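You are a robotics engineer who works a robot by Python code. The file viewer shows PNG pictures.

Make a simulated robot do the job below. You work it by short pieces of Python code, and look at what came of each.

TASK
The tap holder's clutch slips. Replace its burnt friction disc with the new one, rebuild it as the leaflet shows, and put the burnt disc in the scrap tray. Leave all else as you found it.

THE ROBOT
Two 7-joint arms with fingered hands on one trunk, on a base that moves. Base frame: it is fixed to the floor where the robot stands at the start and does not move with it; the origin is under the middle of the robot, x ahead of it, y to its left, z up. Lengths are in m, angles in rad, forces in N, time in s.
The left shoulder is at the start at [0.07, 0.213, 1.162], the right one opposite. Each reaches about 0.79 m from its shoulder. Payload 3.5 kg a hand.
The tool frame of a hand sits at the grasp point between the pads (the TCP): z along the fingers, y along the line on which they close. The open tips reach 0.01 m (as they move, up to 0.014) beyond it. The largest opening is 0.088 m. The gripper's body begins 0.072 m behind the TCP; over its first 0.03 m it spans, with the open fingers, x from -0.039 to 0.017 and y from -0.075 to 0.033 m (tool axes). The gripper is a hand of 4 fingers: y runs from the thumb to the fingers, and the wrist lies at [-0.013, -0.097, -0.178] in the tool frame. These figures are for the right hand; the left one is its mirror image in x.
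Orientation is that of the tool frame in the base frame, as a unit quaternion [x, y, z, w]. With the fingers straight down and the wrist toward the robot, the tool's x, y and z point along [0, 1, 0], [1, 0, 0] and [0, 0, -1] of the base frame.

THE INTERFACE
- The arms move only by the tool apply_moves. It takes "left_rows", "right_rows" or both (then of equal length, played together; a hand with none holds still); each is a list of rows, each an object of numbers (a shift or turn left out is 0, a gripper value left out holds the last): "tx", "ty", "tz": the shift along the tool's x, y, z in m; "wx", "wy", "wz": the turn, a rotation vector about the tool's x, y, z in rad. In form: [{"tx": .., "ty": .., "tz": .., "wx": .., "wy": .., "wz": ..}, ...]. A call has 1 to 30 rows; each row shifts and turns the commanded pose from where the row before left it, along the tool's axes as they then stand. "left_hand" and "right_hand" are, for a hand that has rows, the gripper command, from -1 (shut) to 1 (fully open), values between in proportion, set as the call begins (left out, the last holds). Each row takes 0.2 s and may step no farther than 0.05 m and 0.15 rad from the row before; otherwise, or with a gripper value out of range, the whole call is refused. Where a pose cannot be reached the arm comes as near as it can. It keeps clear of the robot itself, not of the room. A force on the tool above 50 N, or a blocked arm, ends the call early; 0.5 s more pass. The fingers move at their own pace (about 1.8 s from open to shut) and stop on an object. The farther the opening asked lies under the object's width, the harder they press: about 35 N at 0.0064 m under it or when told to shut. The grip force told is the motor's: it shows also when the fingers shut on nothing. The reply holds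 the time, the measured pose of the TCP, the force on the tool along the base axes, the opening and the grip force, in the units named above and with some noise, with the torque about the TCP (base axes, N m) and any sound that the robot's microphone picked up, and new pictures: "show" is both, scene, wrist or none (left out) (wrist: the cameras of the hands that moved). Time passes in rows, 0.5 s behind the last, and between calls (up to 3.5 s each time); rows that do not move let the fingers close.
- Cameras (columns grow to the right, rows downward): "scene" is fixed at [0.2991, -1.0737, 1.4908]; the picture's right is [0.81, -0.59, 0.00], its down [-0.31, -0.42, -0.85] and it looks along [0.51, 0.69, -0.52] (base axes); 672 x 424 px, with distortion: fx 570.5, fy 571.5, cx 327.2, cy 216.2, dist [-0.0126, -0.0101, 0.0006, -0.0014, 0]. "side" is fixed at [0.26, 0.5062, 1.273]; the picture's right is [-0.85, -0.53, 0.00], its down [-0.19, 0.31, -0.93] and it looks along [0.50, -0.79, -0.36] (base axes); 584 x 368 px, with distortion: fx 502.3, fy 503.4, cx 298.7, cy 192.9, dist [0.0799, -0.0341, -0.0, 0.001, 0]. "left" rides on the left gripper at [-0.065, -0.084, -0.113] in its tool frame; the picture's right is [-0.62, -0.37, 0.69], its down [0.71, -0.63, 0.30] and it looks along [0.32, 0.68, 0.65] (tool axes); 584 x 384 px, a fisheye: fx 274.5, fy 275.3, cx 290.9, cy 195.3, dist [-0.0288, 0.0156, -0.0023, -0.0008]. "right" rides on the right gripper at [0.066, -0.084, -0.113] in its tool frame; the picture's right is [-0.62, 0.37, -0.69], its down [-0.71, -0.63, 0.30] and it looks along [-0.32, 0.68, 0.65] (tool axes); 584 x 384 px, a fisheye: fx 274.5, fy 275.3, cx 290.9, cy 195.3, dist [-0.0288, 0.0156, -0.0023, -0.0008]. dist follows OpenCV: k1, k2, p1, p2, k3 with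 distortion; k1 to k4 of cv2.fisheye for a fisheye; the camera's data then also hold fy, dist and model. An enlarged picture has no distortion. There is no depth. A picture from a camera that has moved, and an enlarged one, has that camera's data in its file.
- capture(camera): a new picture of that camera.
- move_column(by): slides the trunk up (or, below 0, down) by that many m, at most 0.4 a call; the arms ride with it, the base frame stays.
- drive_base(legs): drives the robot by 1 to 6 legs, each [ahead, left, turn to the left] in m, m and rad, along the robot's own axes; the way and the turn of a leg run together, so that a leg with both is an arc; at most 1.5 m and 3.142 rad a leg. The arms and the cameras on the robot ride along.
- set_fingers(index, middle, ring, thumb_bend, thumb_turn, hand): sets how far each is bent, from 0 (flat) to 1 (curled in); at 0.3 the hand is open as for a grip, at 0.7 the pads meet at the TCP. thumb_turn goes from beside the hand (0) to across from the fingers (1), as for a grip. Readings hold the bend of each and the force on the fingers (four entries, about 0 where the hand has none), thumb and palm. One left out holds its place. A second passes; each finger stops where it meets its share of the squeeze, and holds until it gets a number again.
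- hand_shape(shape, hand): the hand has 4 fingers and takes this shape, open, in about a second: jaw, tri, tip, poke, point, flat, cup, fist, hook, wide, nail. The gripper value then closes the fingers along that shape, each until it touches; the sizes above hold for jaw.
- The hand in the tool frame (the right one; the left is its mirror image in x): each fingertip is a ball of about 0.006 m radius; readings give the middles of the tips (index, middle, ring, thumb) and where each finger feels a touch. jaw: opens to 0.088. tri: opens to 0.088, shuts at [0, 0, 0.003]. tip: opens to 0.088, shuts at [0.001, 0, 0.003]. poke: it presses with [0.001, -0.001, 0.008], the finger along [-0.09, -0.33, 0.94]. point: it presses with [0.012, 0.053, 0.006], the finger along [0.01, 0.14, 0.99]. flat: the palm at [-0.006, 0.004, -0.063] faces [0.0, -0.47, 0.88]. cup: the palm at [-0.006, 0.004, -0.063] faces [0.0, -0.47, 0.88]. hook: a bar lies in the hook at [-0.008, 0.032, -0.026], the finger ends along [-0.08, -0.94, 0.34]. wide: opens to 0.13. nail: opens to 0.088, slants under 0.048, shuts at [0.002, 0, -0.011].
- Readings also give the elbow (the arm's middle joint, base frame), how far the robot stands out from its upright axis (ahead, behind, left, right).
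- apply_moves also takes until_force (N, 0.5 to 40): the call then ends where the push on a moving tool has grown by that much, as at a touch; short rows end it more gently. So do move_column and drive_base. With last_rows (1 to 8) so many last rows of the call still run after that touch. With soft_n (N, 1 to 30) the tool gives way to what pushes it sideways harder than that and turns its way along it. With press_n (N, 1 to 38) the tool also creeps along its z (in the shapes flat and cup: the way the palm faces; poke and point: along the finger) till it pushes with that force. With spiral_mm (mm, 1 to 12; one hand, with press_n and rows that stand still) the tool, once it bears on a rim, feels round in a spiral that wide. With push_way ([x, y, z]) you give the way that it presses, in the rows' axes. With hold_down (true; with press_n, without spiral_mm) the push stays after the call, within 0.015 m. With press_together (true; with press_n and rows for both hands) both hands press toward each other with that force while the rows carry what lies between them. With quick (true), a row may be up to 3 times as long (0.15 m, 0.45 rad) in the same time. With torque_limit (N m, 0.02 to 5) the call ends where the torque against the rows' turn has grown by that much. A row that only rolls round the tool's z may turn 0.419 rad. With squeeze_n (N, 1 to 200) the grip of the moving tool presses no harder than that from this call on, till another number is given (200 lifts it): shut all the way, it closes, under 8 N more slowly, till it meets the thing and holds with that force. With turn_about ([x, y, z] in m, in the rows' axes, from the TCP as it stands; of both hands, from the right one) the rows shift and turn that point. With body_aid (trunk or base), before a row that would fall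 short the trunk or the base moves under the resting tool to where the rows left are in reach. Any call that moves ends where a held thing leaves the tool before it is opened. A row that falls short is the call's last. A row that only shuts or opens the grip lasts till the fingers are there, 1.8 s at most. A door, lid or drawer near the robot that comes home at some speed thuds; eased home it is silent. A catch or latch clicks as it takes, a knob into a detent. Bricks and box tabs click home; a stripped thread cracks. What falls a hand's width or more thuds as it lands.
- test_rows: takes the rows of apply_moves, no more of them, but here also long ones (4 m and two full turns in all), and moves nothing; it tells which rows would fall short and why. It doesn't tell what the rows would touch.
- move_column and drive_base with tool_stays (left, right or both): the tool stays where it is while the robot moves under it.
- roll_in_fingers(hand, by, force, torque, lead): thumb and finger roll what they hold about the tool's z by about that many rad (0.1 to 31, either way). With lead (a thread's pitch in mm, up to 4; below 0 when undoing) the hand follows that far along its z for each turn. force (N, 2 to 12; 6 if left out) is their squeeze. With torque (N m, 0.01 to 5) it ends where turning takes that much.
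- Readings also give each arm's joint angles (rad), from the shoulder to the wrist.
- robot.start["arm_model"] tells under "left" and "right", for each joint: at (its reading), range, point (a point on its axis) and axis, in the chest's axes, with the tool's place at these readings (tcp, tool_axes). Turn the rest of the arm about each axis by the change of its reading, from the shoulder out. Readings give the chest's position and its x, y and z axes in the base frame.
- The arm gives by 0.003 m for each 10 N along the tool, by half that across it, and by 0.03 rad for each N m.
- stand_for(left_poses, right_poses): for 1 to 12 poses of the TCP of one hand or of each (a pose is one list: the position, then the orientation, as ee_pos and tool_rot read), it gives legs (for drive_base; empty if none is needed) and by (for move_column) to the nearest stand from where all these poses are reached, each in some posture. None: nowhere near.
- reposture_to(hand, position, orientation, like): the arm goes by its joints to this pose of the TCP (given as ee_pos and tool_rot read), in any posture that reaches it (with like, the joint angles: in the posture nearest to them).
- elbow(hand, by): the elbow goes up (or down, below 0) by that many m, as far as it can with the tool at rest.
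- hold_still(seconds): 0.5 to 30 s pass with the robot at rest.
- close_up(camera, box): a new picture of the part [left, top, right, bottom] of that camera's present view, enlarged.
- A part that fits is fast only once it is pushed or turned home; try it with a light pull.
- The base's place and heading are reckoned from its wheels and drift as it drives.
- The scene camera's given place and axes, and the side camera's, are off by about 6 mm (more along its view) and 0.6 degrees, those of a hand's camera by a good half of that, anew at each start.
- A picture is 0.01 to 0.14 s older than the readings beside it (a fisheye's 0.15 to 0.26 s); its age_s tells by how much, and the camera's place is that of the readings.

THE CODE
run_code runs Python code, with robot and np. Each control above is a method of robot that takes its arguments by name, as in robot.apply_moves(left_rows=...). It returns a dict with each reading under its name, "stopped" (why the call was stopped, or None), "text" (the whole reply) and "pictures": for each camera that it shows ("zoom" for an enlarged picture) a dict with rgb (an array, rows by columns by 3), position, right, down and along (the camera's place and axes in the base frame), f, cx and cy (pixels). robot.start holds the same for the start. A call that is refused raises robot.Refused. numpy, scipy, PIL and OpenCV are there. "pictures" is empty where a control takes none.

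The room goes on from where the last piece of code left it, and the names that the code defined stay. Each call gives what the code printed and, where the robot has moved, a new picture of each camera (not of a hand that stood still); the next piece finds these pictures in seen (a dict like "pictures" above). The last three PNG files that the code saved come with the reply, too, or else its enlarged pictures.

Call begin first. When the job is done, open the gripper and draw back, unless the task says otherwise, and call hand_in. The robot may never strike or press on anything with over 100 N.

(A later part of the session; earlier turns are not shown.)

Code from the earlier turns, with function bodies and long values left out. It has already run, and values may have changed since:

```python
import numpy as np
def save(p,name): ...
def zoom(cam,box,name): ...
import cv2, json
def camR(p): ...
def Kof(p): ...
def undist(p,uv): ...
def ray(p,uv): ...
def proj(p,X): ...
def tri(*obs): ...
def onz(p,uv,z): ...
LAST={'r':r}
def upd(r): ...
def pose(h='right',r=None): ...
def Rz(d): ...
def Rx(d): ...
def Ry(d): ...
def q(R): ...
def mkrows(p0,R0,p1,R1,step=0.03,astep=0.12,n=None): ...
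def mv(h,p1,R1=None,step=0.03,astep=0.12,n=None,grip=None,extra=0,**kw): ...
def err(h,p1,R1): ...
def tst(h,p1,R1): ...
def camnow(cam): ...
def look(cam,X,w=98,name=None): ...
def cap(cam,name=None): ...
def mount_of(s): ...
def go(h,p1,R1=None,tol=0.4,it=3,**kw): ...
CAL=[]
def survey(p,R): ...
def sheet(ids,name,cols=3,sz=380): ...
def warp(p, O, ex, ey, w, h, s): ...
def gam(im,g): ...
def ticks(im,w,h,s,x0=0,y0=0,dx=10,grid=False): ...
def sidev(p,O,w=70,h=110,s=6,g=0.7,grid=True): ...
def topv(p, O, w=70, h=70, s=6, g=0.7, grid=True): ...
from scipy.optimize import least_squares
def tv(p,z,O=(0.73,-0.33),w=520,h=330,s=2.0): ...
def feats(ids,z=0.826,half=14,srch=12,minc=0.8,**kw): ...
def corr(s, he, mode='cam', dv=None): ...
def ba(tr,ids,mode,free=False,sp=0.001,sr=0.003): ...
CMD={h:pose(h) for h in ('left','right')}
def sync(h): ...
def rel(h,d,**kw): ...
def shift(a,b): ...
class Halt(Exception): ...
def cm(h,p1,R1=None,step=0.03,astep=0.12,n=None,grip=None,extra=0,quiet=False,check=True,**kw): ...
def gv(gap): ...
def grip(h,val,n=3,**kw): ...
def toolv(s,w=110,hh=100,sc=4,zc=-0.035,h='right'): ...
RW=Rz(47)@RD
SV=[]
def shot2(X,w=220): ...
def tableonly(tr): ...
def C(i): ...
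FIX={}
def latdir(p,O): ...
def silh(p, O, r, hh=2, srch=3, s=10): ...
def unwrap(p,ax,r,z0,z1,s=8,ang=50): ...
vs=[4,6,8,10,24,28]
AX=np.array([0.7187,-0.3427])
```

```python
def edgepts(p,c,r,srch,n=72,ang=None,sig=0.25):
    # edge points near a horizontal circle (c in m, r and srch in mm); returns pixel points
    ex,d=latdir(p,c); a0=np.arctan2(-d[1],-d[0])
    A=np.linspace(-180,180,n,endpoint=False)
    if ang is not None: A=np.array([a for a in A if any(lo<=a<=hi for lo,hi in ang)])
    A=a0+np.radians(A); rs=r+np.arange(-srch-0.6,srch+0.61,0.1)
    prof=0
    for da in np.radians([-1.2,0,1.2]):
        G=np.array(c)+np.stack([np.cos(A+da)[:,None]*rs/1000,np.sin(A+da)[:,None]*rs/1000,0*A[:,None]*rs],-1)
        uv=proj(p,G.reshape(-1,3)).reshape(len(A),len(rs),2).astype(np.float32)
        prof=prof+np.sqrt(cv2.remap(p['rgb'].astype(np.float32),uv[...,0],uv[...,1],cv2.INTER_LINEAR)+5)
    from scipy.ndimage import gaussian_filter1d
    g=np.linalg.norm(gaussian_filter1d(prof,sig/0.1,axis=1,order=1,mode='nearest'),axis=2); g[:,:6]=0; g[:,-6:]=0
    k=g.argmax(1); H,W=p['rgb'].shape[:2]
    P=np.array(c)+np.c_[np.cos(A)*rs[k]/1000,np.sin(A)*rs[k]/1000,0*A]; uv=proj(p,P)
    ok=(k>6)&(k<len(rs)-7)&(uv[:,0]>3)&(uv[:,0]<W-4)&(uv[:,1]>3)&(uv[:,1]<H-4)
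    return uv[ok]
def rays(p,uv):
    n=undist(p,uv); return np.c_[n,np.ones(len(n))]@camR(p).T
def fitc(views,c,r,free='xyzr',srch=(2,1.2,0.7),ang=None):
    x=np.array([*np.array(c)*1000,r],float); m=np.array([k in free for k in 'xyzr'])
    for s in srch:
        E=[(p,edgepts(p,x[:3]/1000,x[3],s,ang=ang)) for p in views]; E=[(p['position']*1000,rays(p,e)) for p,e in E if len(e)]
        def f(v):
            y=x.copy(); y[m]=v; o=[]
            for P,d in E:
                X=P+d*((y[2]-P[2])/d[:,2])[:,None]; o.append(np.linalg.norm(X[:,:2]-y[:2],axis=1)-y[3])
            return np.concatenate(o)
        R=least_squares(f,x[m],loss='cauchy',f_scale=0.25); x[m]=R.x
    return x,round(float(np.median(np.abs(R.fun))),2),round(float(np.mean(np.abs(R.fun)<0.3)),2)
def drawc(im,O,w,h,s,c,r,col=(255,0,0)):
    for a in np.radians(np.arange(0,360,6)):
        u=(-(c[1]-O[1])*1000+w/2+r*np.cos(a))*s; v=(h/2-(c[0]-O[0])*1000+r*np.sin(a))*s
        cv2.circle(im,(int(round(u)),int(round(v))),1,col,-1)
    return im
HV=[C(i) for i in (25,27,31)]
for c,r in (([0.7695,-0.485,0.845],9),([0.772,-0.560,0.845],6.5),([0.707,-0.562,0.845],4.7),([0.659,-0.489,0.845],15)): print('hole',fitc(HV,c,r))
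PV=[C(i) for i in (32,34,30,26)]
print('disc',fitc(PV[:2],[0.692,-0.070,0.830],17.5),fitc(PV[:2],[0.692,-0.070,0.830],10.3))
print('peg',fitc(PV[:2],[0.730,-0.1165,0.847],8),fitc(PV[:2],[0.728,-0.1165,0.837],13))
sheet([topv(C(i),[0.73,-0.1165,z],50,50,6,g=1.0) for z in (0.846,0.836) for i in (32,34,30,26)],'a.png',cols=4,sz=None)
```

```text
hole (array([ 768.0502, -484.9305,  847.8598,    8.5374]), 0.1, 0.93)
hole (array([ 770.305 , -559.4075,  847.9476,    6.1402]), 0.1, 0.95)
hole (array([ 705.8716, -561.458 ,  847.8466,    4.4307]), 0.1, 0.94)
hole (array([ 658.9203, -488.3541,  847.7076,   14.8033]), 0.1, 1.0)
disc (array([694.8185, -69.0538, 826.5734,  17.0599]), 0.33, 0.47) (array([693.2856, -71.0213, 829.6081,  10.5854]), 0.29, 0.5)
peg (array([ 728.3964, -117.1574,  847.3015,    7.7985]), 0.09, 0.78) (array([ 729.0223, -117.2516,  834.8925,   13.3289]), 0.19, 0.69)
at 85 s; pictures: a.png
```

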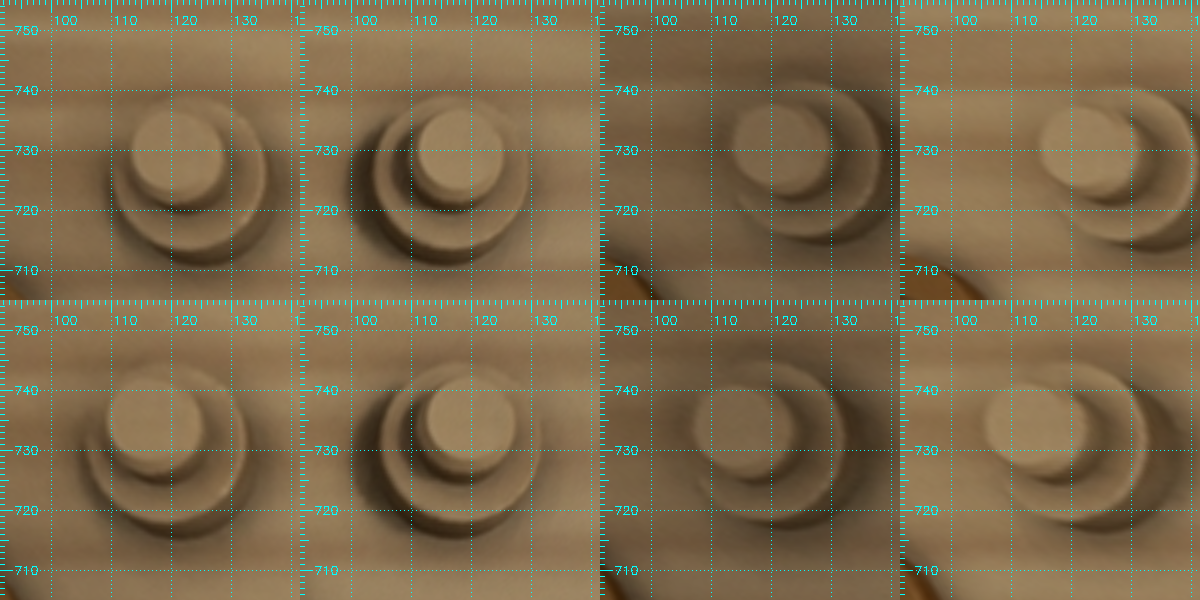

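```python
for c in ([0.646,-0.5635],[0.773,-0.629],[0.708,-0.631],[0.648,-0.633]):
    try: print('hole',fitc([C(25),C(27)],[*c,0.8478],4.6,'xyr',(3,2,1,0.7)))
    except Exception as e: print(c,e)
PEG={}
def pegguess(i,j): 
    a=np.radians(1.8); u,v=i*0.0835,j*0.0835
    return np.array([0.731+u*np.cos(a)-v*np.sin(a),-0.1185+u*np.sin(a)+v*np.cos(a)])
ims=[]
for i,j in [(-1,-1),(0,-1),(1,-1),(-1,0),(0,0),(1,0),(0,1),(1,1),(-1,2),(0,2)]:
    g=pegguess(i,j); vw=[C(32),C(34)] if j==0 else [C(32)] if j<0 else [C(34)]
    x,e,fr=fitc(vw,[*g,0.836],18 if (i,j)==(1,1) else 13.4,'xy',(1.5,1,0.7),ang=[(-100,100)]); PEG[(i,j)]=x[:2]/1000; print((i,j),g,x,e,fr)
    ims.append(drawc(topv(vw[0],[*g,0.836],44,44,6,g=1,grid=False),g,44,44,6,x[:2]/1000,x[3]))
sheet(ims,'a.png',cols=5,sz=None)
Zs=look('scene',[*AX,0.93],200); Zd=look('side',[*AX,0.93],200)
sheet([sidev(Zs,[*AX,0.93],120,260,3,grid=False),sidev(Zd,[*AX,0.93],120,260,3,grid=False)],'b.png',sz=None)
```

```text
hole (array([ 646.3554, -563.3359,  847.8   ,    4.4494]), 0.09, 0.97)
hole (array([ 772.5253, -628.9051,  847.8   ,    4.4966]), 0.1, 0.92)
hole (array([ 708.0402, -630.9815,  847.8   ,    4.4095]), 0.1, 0.95)
hole (array([ 648.4079, -632.809 ,  847.8   ,    4.4492]), 0.1, 1.0)
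(-1, -1) [ 0.6502 -0.2046] [ 650.118  -205.6813  836.       13.4   ] 0.02 1.0
(0, -1) [ 0.7336 -0.202 ] [ 734.036  -203.0693  836.       13.4   ] 0.0 0.98
(1, -1) [ 0.8171 -0.1993] [ 818.0517 -200.4219  836.       13.4   ] 0.1 0.83
(-1, 0) [ 0.6475 -0.1211] [ 647.3292 -121.0601  836.       13.4   ] 0.17 0.7
(0, 0) [ 0.731  -0.1185] [ 731.4037 -118.3595  836.       13.4   ] 0.16 0.68
(1, 0) [ 0.8145 -0.1159] [ 815.3951 -116.3721  836.       13.4   ] 0.16 0.71
(0, 1) [ 0.7284 -0.035 ] [728.8277 -34.0235 836.      13.4   ] 0.02 1.0
(1, 1) [ 0.8118 -0.0324] [812.8749 -31.3948 836.      18.    ] 0.09 0.98
(-1, 2) [0.6423 0.0458] [642.0601  47.7032 836.      13.4   ] 0.1 0.95
(0, 2) [0.7258 0.0484] [726.2236  50.235  836.      13.4   ] 0.08 0.95
at 85 s; pictures: a.png, b.png
```

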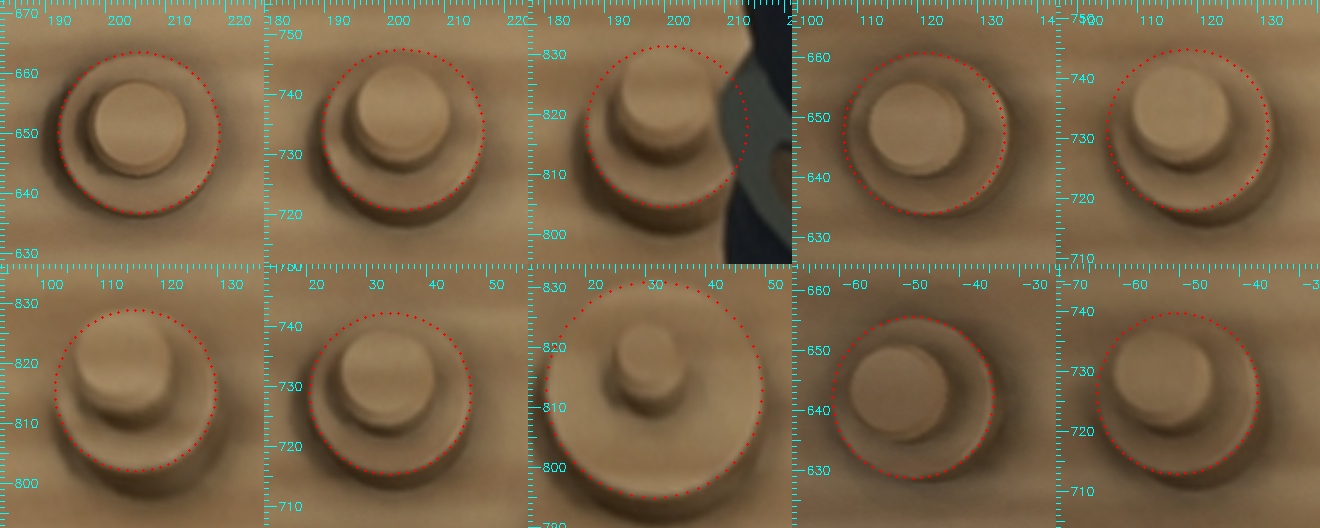

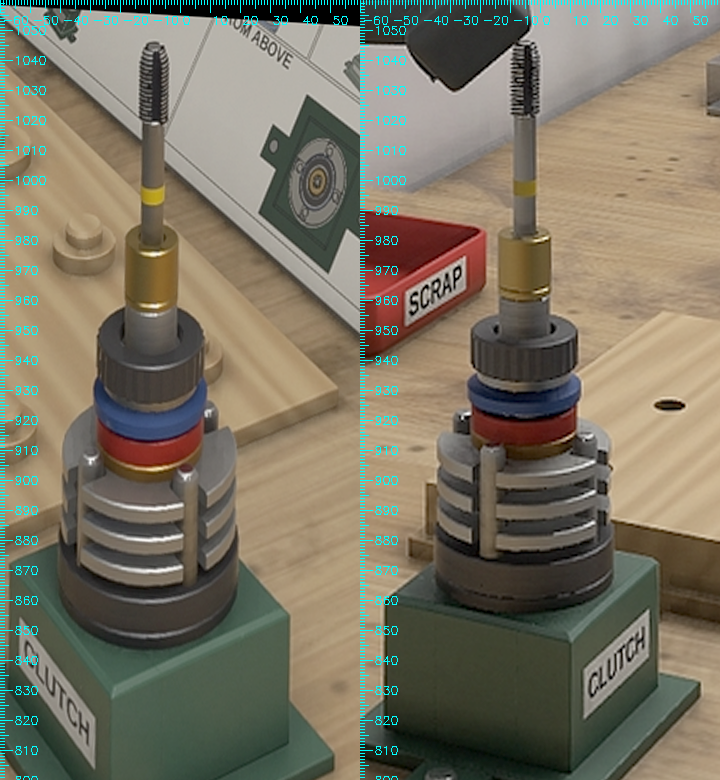

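```python
HOLE={'spindle':np.array([0.76805,-0.48493]),'collet':np.array([0.7703,-0.5594]),'big':np.array([0.6589,-0.48835]),'a':np.array([0.70587,-0.56146]),'b':np.array([0.64636,-0.56334]),'c':np.array([0.77253,-0.6289])}
ZB=0.8478; ZP=0.836
def fixfrom(cam,obs):
    def f(dv):
        FIX[cam]=dv; o=[(proj(C(s),X)[0]-uv)/s['f']*1000/0.2 for s,X,uv in obs]
        return np.concatenate(o+[dv[:3]/0.008,dv[3:]/0.015])
    R=least_squares(f,np.zeros(6),x_scale=0.001,loss='soft_l1'); FIX[cam]=R.x; print(cam,R.x[:3]*1000,np.degrees(R.x[3:]),'\nres mm',(R.fun[:-6]*0.2).round(2))
O=np.array([*AX,0.93]); FIX={}
for cam,s,lat,z in(('scene',Zs,-9.2,0.9807),('side',Zd,-5.0,0.9815)):
    ex,d=latdir(s,O); uv=proj(s,np.array([*AX,z])+ex*lat/1000)[0]; fixfrom(cam,[(s,[*AX,0.9835],uv)])
TG=[([*AX,0.9835],9),([*HOLE['big'],ZB],14.8),([*HOLE['spindle'],ZB],8.5),([*HOLE['collet'],ZB],6.15),([*HOLE['a'],ZB],4.45),([*PEG[(-1,-1)],ZP],13.4),([*PEG[(-1,0)],ZP],13.4),([*PEG[(1,1)],ZP],18),([*PEG[(0,2)],ZP],13.4)]
FS={cam:[look(cam,X,112 if cam=='scene' else 98) for X,r in TG] for cam in('scene','side')}
for cam in FS:
    sheet([drawc(topv(C(s),X,50,50,5,g=0.8,grid=False),X,50,50,5,X,r) for s,(X,r) in zip(FS[cam],TG)],cam+'.png',cols=5,sz=None)
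```

```text
scene [ 1.8931 -0.7443  0.4482] [-0.0098 -0.2343 -0.3623] 
res mm [ 0. -0.]
side [-0.8882 -0.6163  0.399 ] [-0.1047  0.0147 -0.2141] 
res mm [ 0. -0.]
at 85 s; pictures: scene.png, side.png
```

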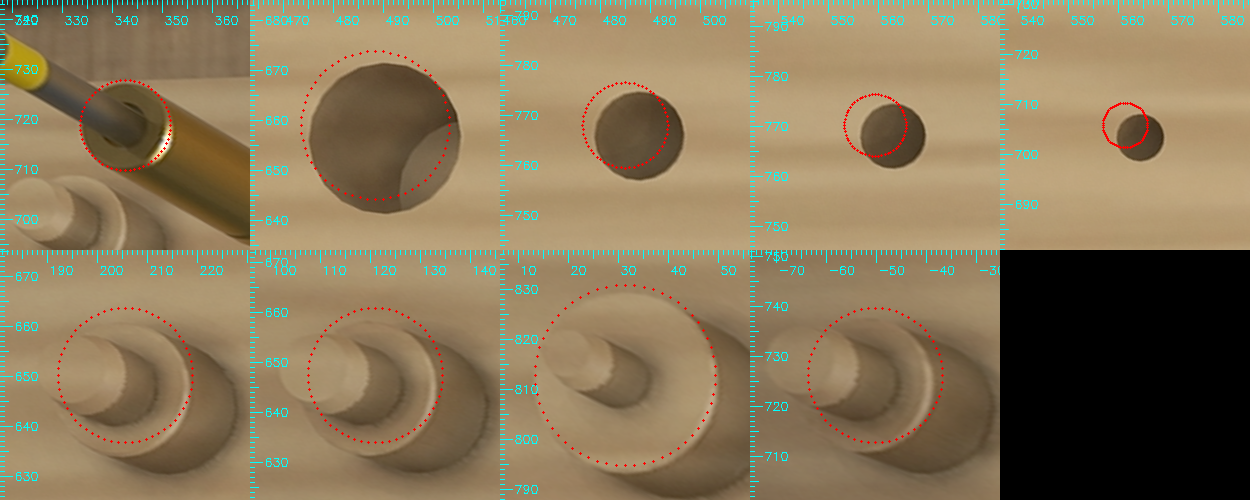

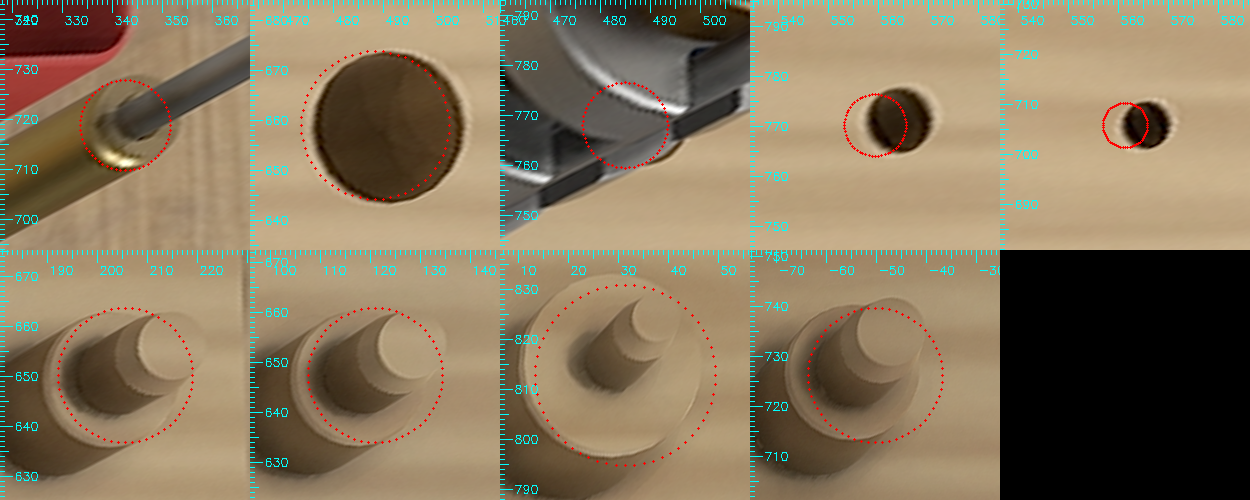

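```python
off={'scene':[(0.2,0),(2,2.7),(2.8,2.2),(3.6,2.2),(3,2.5),(-0.6,2.7),(-1.3,2.6),(0,1.6),(-2,2)],'side':[(0,0),(2.8,0.3),None,(4.8,-0.9),(4.6,-0.1),(-2.9,0.6),(-3.4,0.5),(-2.5,-1.8),(-4.7,-0.5)]}
OB={cam:[(s,X,proj(C(s),np.array(X)+np.array([-o[1],-o[0],0])/1000)[0]) for s,(X,r),o in zip(FS[cam],TG,off[cam]) if o] for cam in FS}
for cam in FS: fixfrom(cam,OB[cam])
def tips(h='right',r=None):
    r=r or LAST['r']; p,R=pose(h,r); return p+np.array(r[h+'_fingertips'])@R.T
def mark(im,p,O,w,h,s,pts,rad=6,col=(255,0,0)):
    # draw balls in a sidev picture
    ex,d=latdir(p,O)
    for X in pts:
        v=X-p['position']; t=((np.array(O)-p['position'])@d)/(v@d); Y=p['position']+v*t-np.array(O)
        el=np.hypot(v[0],v[1])/np.linalg.norm(v)
        for a in np.radians(np.arange(0,360,12)):
            cv2.circle(im,(int(round((Y@ex*1000+w/2+rad*t*np.cos(a))*s)),int(round((h/2-Y[2]*1000+rad*t*np.sin(a)/el)*s))),1,col,-1)
    return im
def views(O,w=70,h=60,s=6,cams=('side','scene','right'),tipn=(0,1,3),name='a.png',grid=False,g=0.7):
    ims=[];sh=[]
    for cam in cams:
        z=look(cam,O,{'side':98,'scene':112,'right':max(100,int(w*1.9))}[cam]); c=C(z); sh.append(c)
        ims.append(mark(sidev(c,O,w,h,s,g=g,grid=grid),c,O,w,h,s,tips()[list(tipn)]))
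    sheet(ims,name,sz=None); return sh
cm('right',[0.72,-0.22,1.12],RW)
cm('right',[*AX,1.10],RW,grip=gv(0.034),extra=4)
r=LAST['r']; print(err('right',[*AX,1.10],RW),r['right_fingertips'],r['right_joint angles'])
sh=views([*AX,1.08],70,90,6)
```

```text
scene [ 2.6903  6.4775 -7.9662] [-0.0319 -0.7147 -0.3213] 
res mm [-0.39 -0.13  0.14 -0.02  0.03  0.11 -0.16  0.03  0.07  0.05  0.16 -0.05  0.08 -0.1  -0.21  0.08  0.04  0.02]
side [  0.2398 -11.2322   2.0227] [0.1291 0.2306 0.059 ] 
res mm [ 0.12 -1.   -0.02  0.23  0.06 -0.09 -0.06  0.1  -0.01 -0.2  -0.31  0.07 -0.    0.41  0.12 -0.06]
(array([-0.6, -0.1,  1.2]), array([-0.084 , -0.2133,  0.0707])) [[0.0074, 0.0225, 0.0042], [-0.0069, 0.0223, 0.0026], [-0.0213, -0.0056, -0.0467], [-0.0005, -0.0235, 0.003]] [2.508, 1.014, 0.901, 1.74, 0.941, -0.529, -1.482]
at 90 s; pictures: scene, right, side, a.png
```

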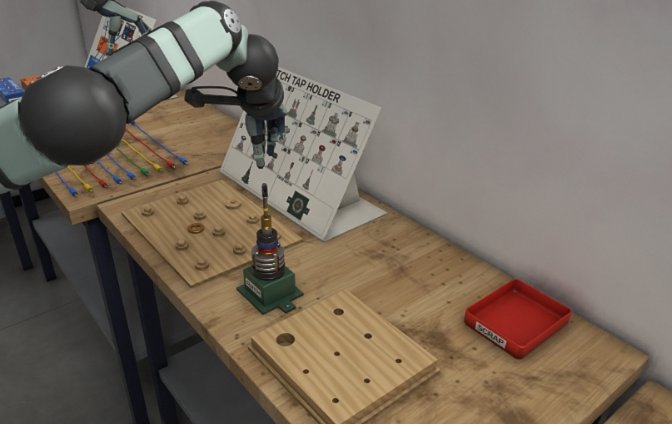

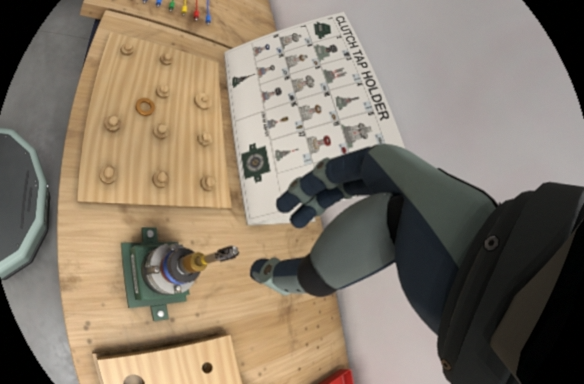

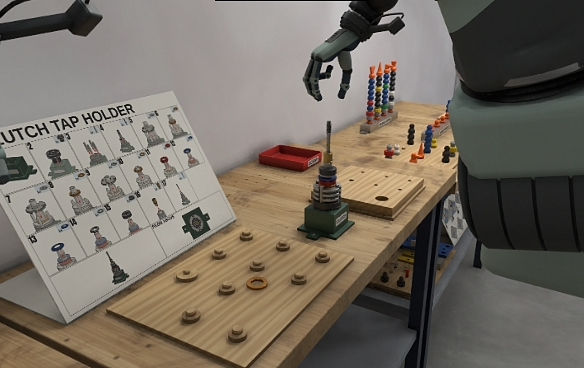

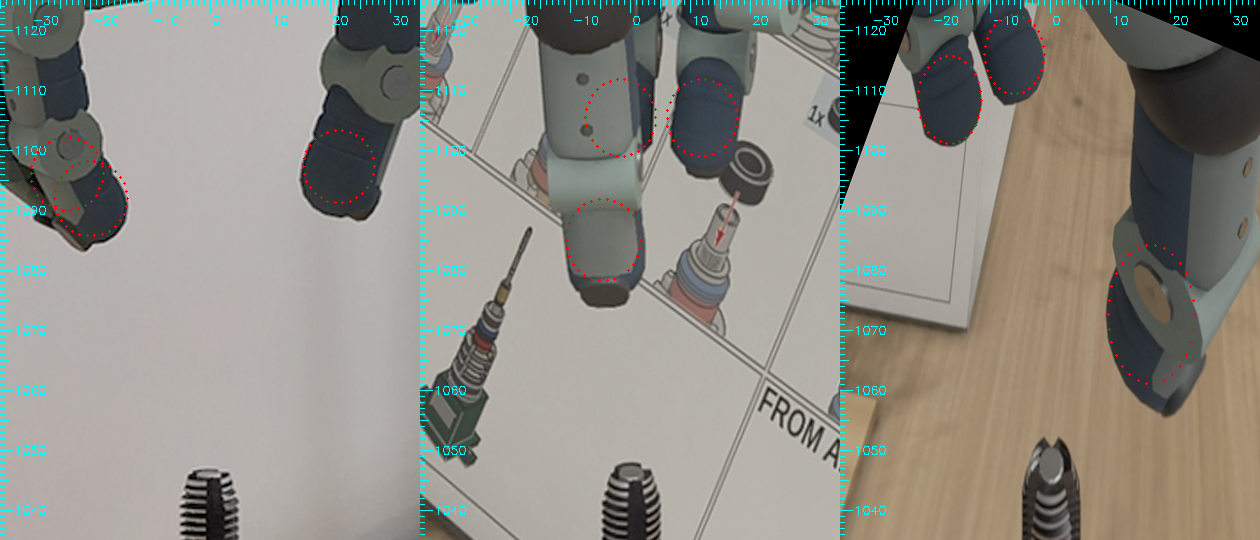

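```python
def st(r=None,h='right'):
    r=r or LAST['r']
    print('pos',np.array(r[h+'_ee_pos'])*1000,'F',r[h+'_ft_force'],'T',r[h+'_ft_torque'],'gap',r[h+'_finger_gap'],'gf',r[h+'_gripper_force'],'ff',r[h+'_finger forces'],'stop',r['stopped'])
    print('   tips',(np.array(r[h+'_fingertips'])[[0,1,3]]*1000).round(1).tolist(),[l for l in r['text'].split('\n') if any(k in l for k in('sound','touch','heard','mean','click','thud'))])
cm('right',[*AX,1.06],RW,grip=gv(0.026),step=0.015)
r=cm('right',[*AX,1.013],RW,step=0.01,until_force=4,extra=2); st()
sh=views([*AX,1.01],60,80,6)
```

```text
pos [ 718.7 -342.5 1012. ] F [0.0, -0.8, -0.2] T [0.01, 0.02, 0.02] gap 0.0278 gf 0.1 ff [0.0, 0.1, 0.0, 0.1, 0.0, 0.0] stop None
   tips [[7.4, 19.1, 3.1], [-7.1, 19.8, 2.5], [-1.1, -20.3, 1.3]] ['left_mean force: [0.11, -0.13, -0.17]', 'right_mean force: [-0.12, 0.0, 0.04]']
at 93 s; pictures: scene, right, side, a.png
```

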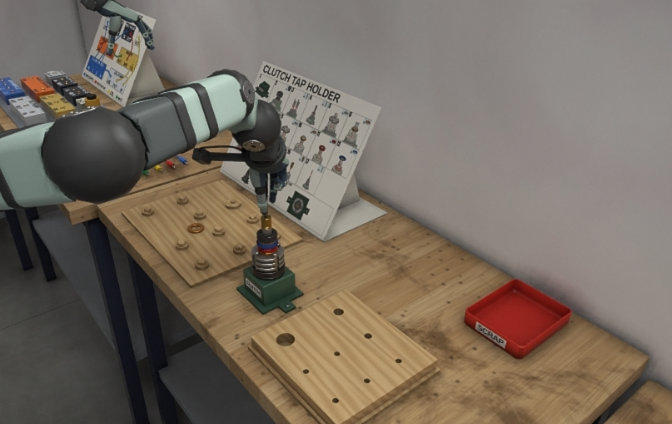

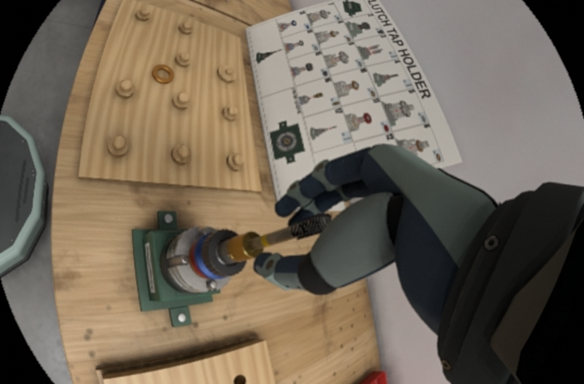

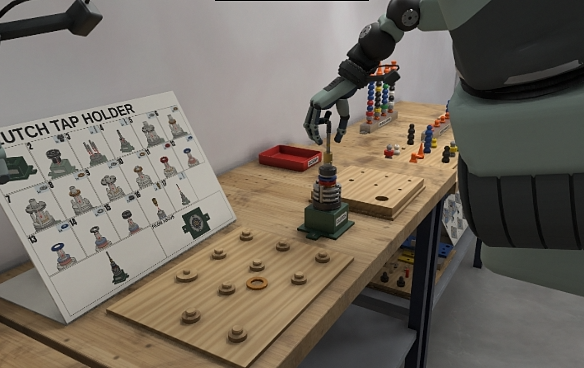

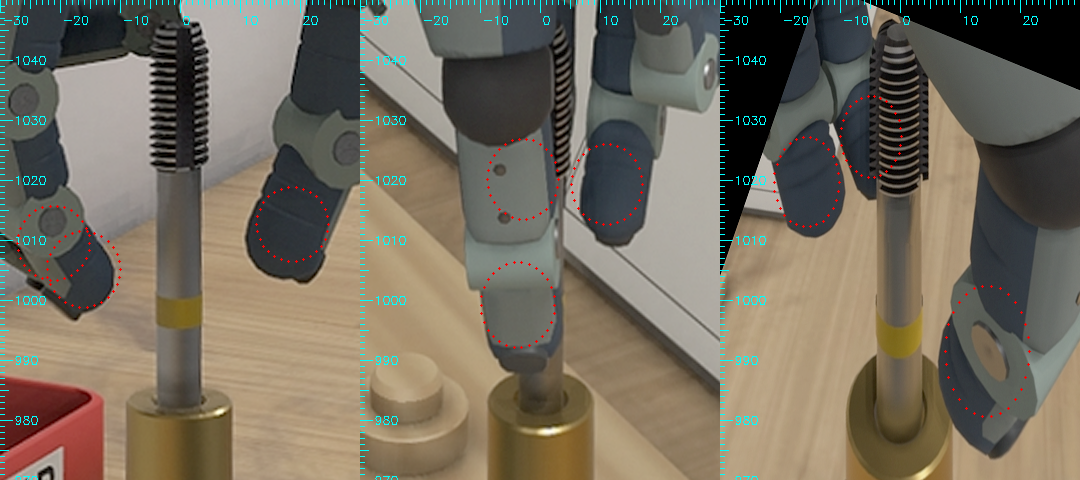

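```python
r=grip('right',-1,n=6,squeeze_n=12); st(); print(r['text'][r['text'].find('right_ee'):])
sh=views([*AX,1.01],60,80,6)
```

```text
pos [ 718.5 -342.7 1012.4] F [-1.1, -0.1, 0.2] T [0.01, 0.05, -0.01] gap 0.0 gf 8.7 ff [4.9, 4.4, 0.0, 0.1, 7.1, 0.1] stop None
   tips [[7.6, 5.2, 3.9], [-6.6, -2.9, 1.7], [-0.7, -6.3, 1.7]] ['left_mean force: [0.11, 0.08, 0.0]', 'right_mean force: [-0.4, -0.26, -0.19]', 'right_touch: [[0.0043, 0.0035, 0.0037], [-0.003, 0.0011, 0.0001], -, [-0.0003, -0.0017, 0.0018]]']
right_ee_pos: [0.7185, -0.3427, 1.0124]
right_tool_rot: [0.367, 0.93, 0.0, -0.002]
right_ft_force: [-1.1, -0.1, 0.2]
right_mean force: [-0.4, -0.26, -0.19]
right_ft_torque: [0.01, 0.05, -0.01]
right_finger_gap: 0.0
right_gripper_force: 8.7
right_shape: tri
right_bend: [0.69, 0.73, 1.0, 0.69, 1.0]
right_finger forces: [4.9, 4.4, 0.0, 0.1, 7.1, 0.1]
right_fingertips: [[0.0076, 0.0052, 0.0039], [-0.0066, -0.0029, 0.0017], [-0.0207, -0.0046, -0.0544], [-0.0007, -0.0063, 0.0017]]
right_touch: [[0.0043, 0.0035, 0.0037], [-0.003, 0.0011, 0.0001], -, [-0.0003, -0.0017, 0.0018]]
right_joint angles: [2.323, 1.094, 0.869, 1.833, 0.796, -0.351, -1.52]
right_elbow: [0.4164, -0.541, 1.2564]
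right joints allow a turn about the tool's z of: [4.887, -3.142]
trunk travel left (down, up): [-0.725, 0.115]
robot x, y, heading: [0.2178, -0.0726, 0.005]
stands out: [0.588, 0.265, 0.424, 0.54]
chest position: [0.22, -0.0773, 1.1623]
chest axes: [[1.0, 0.0051, -0.0025], [-0.0051, 1.0, 0.0005], [0.0025, -0.0005, 1.0]]
at 96 s; pictures: scene, right, side, a.png
```

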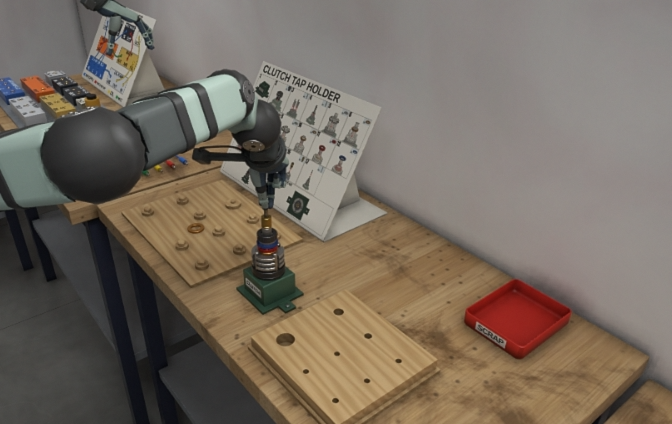

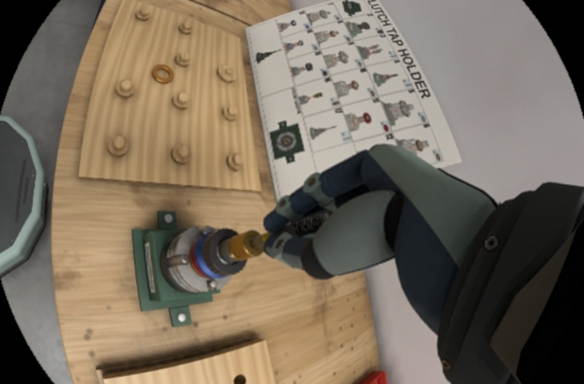

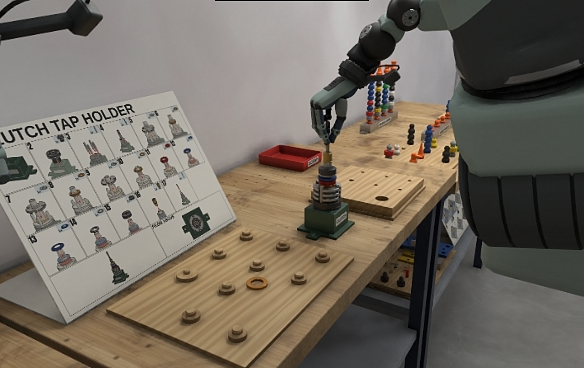

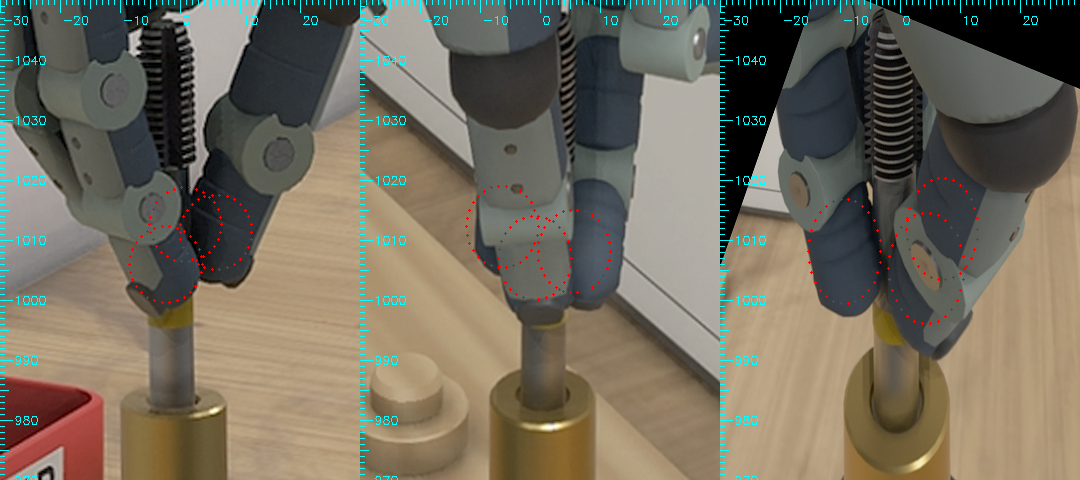

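```python
grip('right',gv(0.03),n=4)
cm('right',[*AX,1.085],RW,step=0.015)
upd(robot.hand_shape(shape='tip',hand='right'))
grip('right',gv(0.024),n=4)
r=cm('right',[*AX,1.035],RW,step=0.01,until_force=3,extra=2); st()
sh=views([*AX,1.025],60,70,6,tipn=(0,3))
```

```text
pos [ 719.1 -342.4 1034.5] F [-0.6, -0.8, 0.2] T [0.0, -0.02, 0.02] gap 0.0216 gf 0.1 ff [0.0, 0.0, 0.1, 0.1, 0.0, 0.1] stop None
   tips [[1.1, 17.7, 3.9], [-7.2, -2.5, -40.1], [0.3, -17.8, 2.8]] ['left_mean force: [-0.33, 0.23, 0.12]', 'right_mean force: [0.28, 0.37, -0.07]']
at 105 s; pictures: scene, right, side, a.png
```

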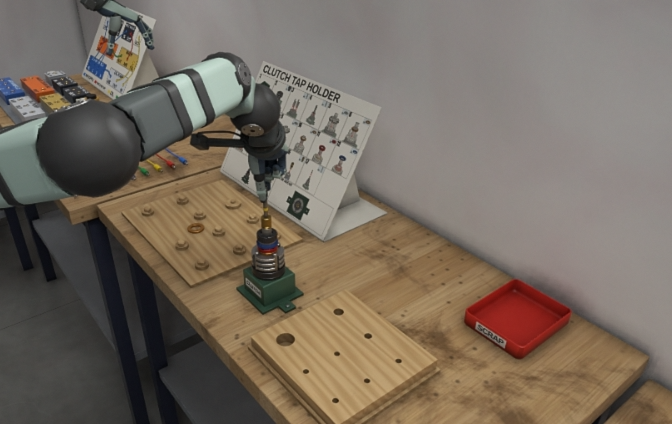

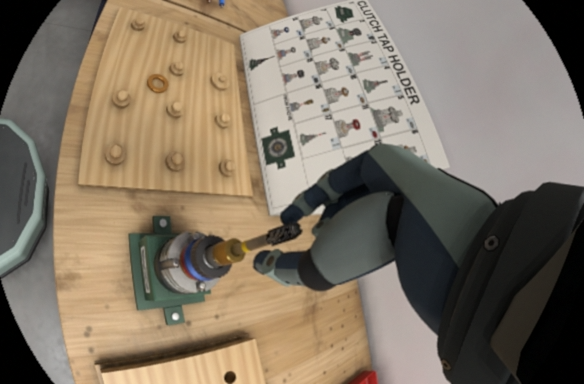

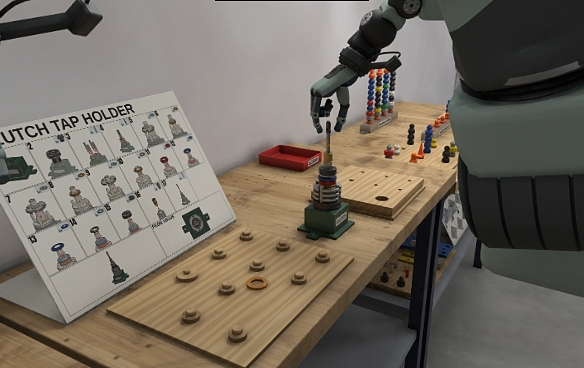

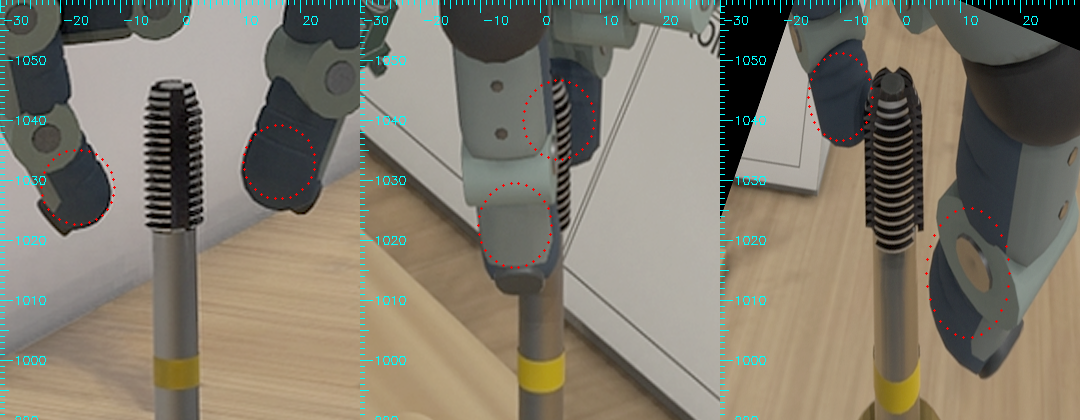

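```python
r=grip('right',-1,n=6,squeeze_n=10); st()
r=rel('right',[0,0,8],step=0.002,until_force=7,extra=2,quiet=True); st()
sh=views([*AX,1.005],60,100,5,tipn=(0,3))
```

```text
pos [ 719.3 -342.7 1034.4] F [0.7, -0.2, -0.6] T [0.02, -0.01, -0.01] gap 0.0031 gf 9.5 ff [10.5, 0.0, 0.1, 0.1, 10.1, 0.1] stop None
   tips [[2.4, 8.2, 4.0], [-6.2, -2.2, -48.0], [1.5, -7.9, 1.3]] ['left_mean force: [-0.05, -0.16, -0.09]', 'right_mean force: [0.24, 0.07, 0.09]', 'right_touch: [[0.0028, 0.0051, 0.0041], -, -, [0.0004, -0.0041, 0.0023]]']
pos [ 719.3 -343.2 1035.1] F [0.3, -0.8, -2.8] T [-0.02, -0.03, -0.01] gap 0.0017 gf 10.0 ff [9.4, 0.0, 0.0, 0.0, 9.5, 0.0] stop stopped in row 5 (right hand): the force on the tool changed by as much as was asked; the commanded pose now lies on the row's line, as far along as the tool got
   tips [[2.4, 8.2, 4.0], [-6.4, -1.9, -49.5], [0.4, -7.4, 2.7]] ['right_touch: [[0.0026, 0.0044, 0.0035], -, -, [0.0014, -0.0044, 0.0028]]']
at 109 s; pictures: scene, right, side, a.png
```

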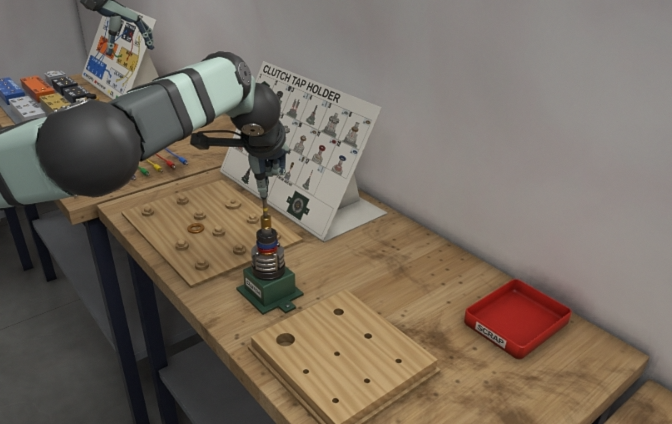

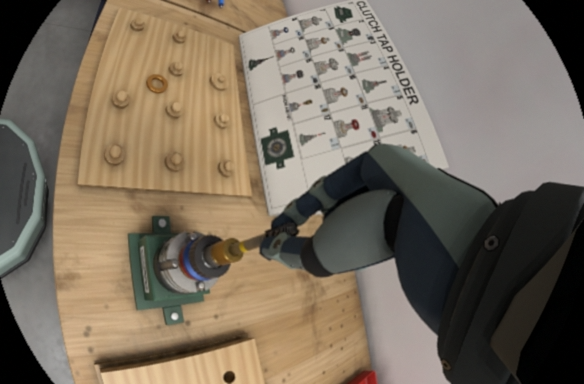

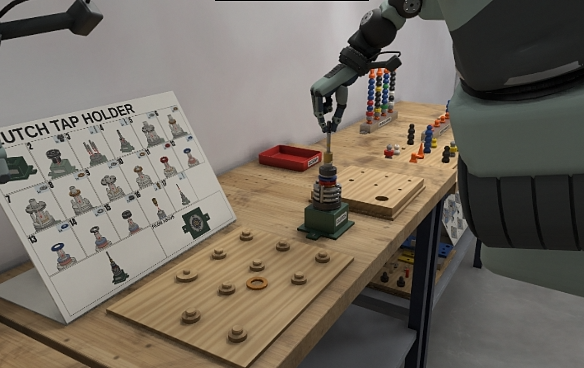

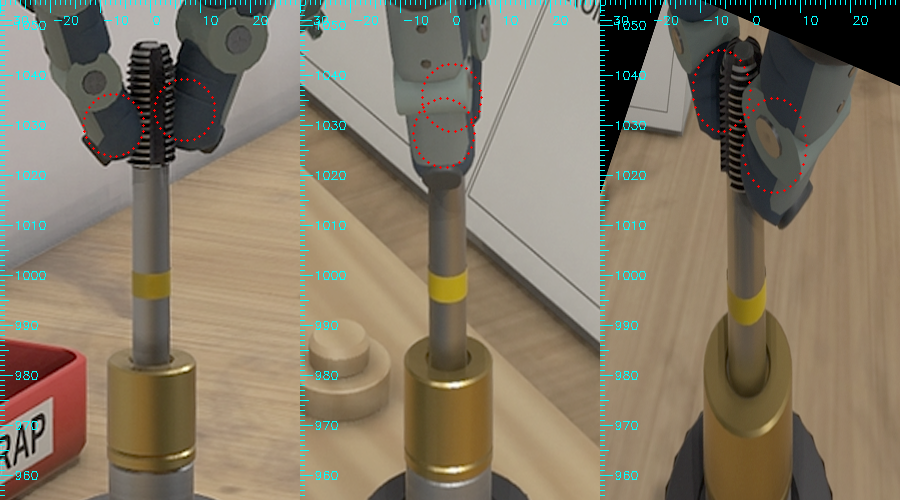

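```python
r=grip('right',-1,n=4,squeeze_n=20); st()
r=rel('right',[0,0,12],step=0.0015,until_force=15,extra=2,quiet=True); st()
sh=views([*AX,1.005],60,100,5,tipn=(0,3))
```

```text
pos [ 718.9 -342.9 1034.8] F [0.3, 0.2, -2.4] T [0.01, -0.02, 0.05] gap 0.0013 gf 19.6 ff [19.8, 0.1, 0.0, 0.1, 19.8, 0.0] stop None
   tips [[1.3, 6.7, 4.0], [-6.4, -1.9, -49.5], [0.4, -7.4, 2.7]] ['left_mean force: [-0.07, -0.04, 0.2]', 'right_mean force: [0.2, 0.12, -2.64]', 'right_touch: [[0.0007, 0.005, 0.0043], -, -, [0.0013, -0.0043, 0.0026]]']
pos [ 718.5 -340.9 1048.3] F [-0.1, 0.3, -7.5] T [0.03, 0.02, -0.02] gap 0.0005 gf 19.8 ff [18.3, 0.0, 0.0, 0.1, 18.2, 0.0] stop None
   tips [[1.1, 7.0, 3.8], [-6.4, -1.9, -49.5], [0.4, -7.4, 2.7]] ['left_mean force: [0.04, 0.2, 0.29]', 'right_mean force: [0.21, 0.13, -7.82]', 'right_touch: [[0.0003, 0.0047, 0.0034], -, -, [0.0003, -0.0041, 0.0033]]']
at 113 s; pictures: scene, right, side, a.png
```

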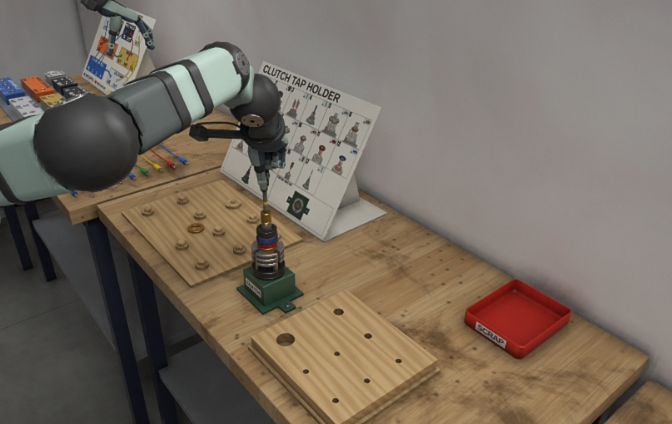

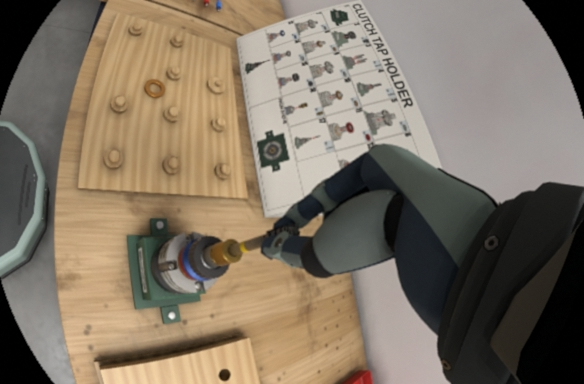

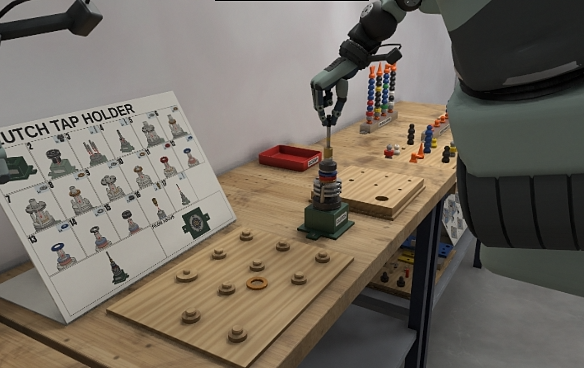

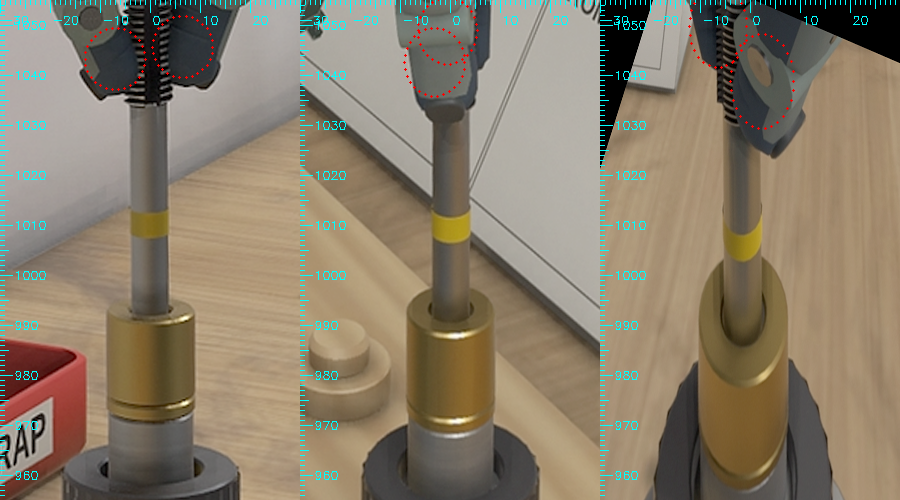

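```python
sh=views([*AX,0.915],80,110,5,tipn=(0,3),cams=('side','scene'))
```

```text
at 113 s; pictures: a.png
```

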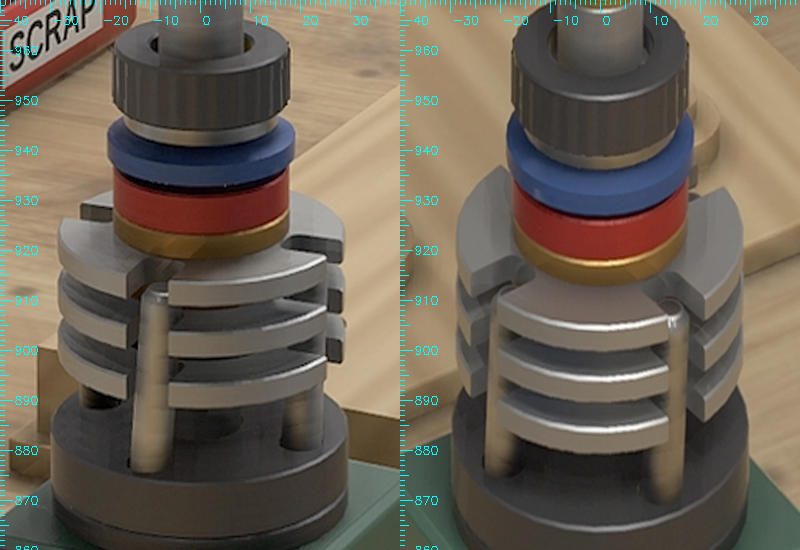

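```python
print(CMD['right'][0])
for k in range(4):
    r=rel('right',[0,0,-3],step=0.001,until_force=10,extra=2,quiet=True); st()
    if r['stopped'] or r['right_mean force'][2]>0.5: break
sh=views([*AX,0.945],80,150,4.5,tipn=(0,3),cams=('side','scene'))
```

```text
[ 0.7193 -0.3432  1.0471]
pos [ 719.3 -342.1 1046.1] F [0.3, -0.1, -5.9] T [0.03, -0.02, -0.01] gap 0.0005 gf 19.7 ff [18.7, 0.0, 0.1, 0.0, 18.4, 0.0] stop None
   tips [[1.1, 7.0, 3.8], [-6.4, -1.9, -49.5], [0.1, -8.4, 3.1]] ['left_mean force: [-0.16, -0.25, 0.08]', 'right_mean force: [0.43, 0.34, -6.24]', 'right_touch: [[0.0014, 0.0045, 0.0037], -, -, [0.0003, -0.0047, 0.0028]]']
pos [ 719.1 -342.8 1042.9] F [0.1, 0.1, -8.0] T [0.02, 0.01, 0.0] gap 0.0005 gf 19.9 ff [18.5, 0.0, 0.1, 0.1, 18.2, 0.1] stop None
   tips [[1.1, 7.0, 3.8], [-6.4, -1.9, -49.5], [0.1, -8.4, 3.1]] ['left_mean force: [0.31, -0.04, 0.12]', 'right_mean force: [-0.05, 0.2, -7.55]', 'right_touch: [[0.0005, 0.0053, 0.0041], -, -, [-0.0005, -0.0041, 0.0028]]']
pos [ 718.6 -343.2 1038.1] F [-0.6, -0.1, -7.5] T [-0.01, -0.02, -0.02] gap 0.0005 gf 20.0 ff [18.5, 0.1, 0.0, 0.0, 18.2, 0.0] stop None
   tips [[1.1, 7.0, 3.8], [-6.4, -1.9, -49.5], [0.1, -8.4, 3.1]] ['left_mean force: [-0.15, 0.02, -0.05]', 'right_mean force: [0.06, 0.02, -8.31]', 'right_touch: [[0.001, 0.0053, 0.0033], -, -, [-0.0005, -0.0042, 0.0026]]']
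pos [ 720.  -342.1 1037.3] F [0.1, 0.3, -4.1] T [0.03, -0.03, -0.02] gap 0.0007 gf 20.1 ff [19.9, 0.0, 0.0, 0.0, 19.5, 0.0] stop None
   tips [[1.4, 7.1, 4.3], [-6.4, -1.9, -49.5], [-0.2, -8.3, 1.3]] ['left_mean force: [-0.23, -0.13, 0.0]', 'right_mean force: [0.07, -0.19, -4.61]', 'right_touch: [[0.0014, 0.0045, 0.0045], -, -, [0.0004, -0.0042, 0.0034]]']
at 118 s; pictures: scene, right, side, a.png
```

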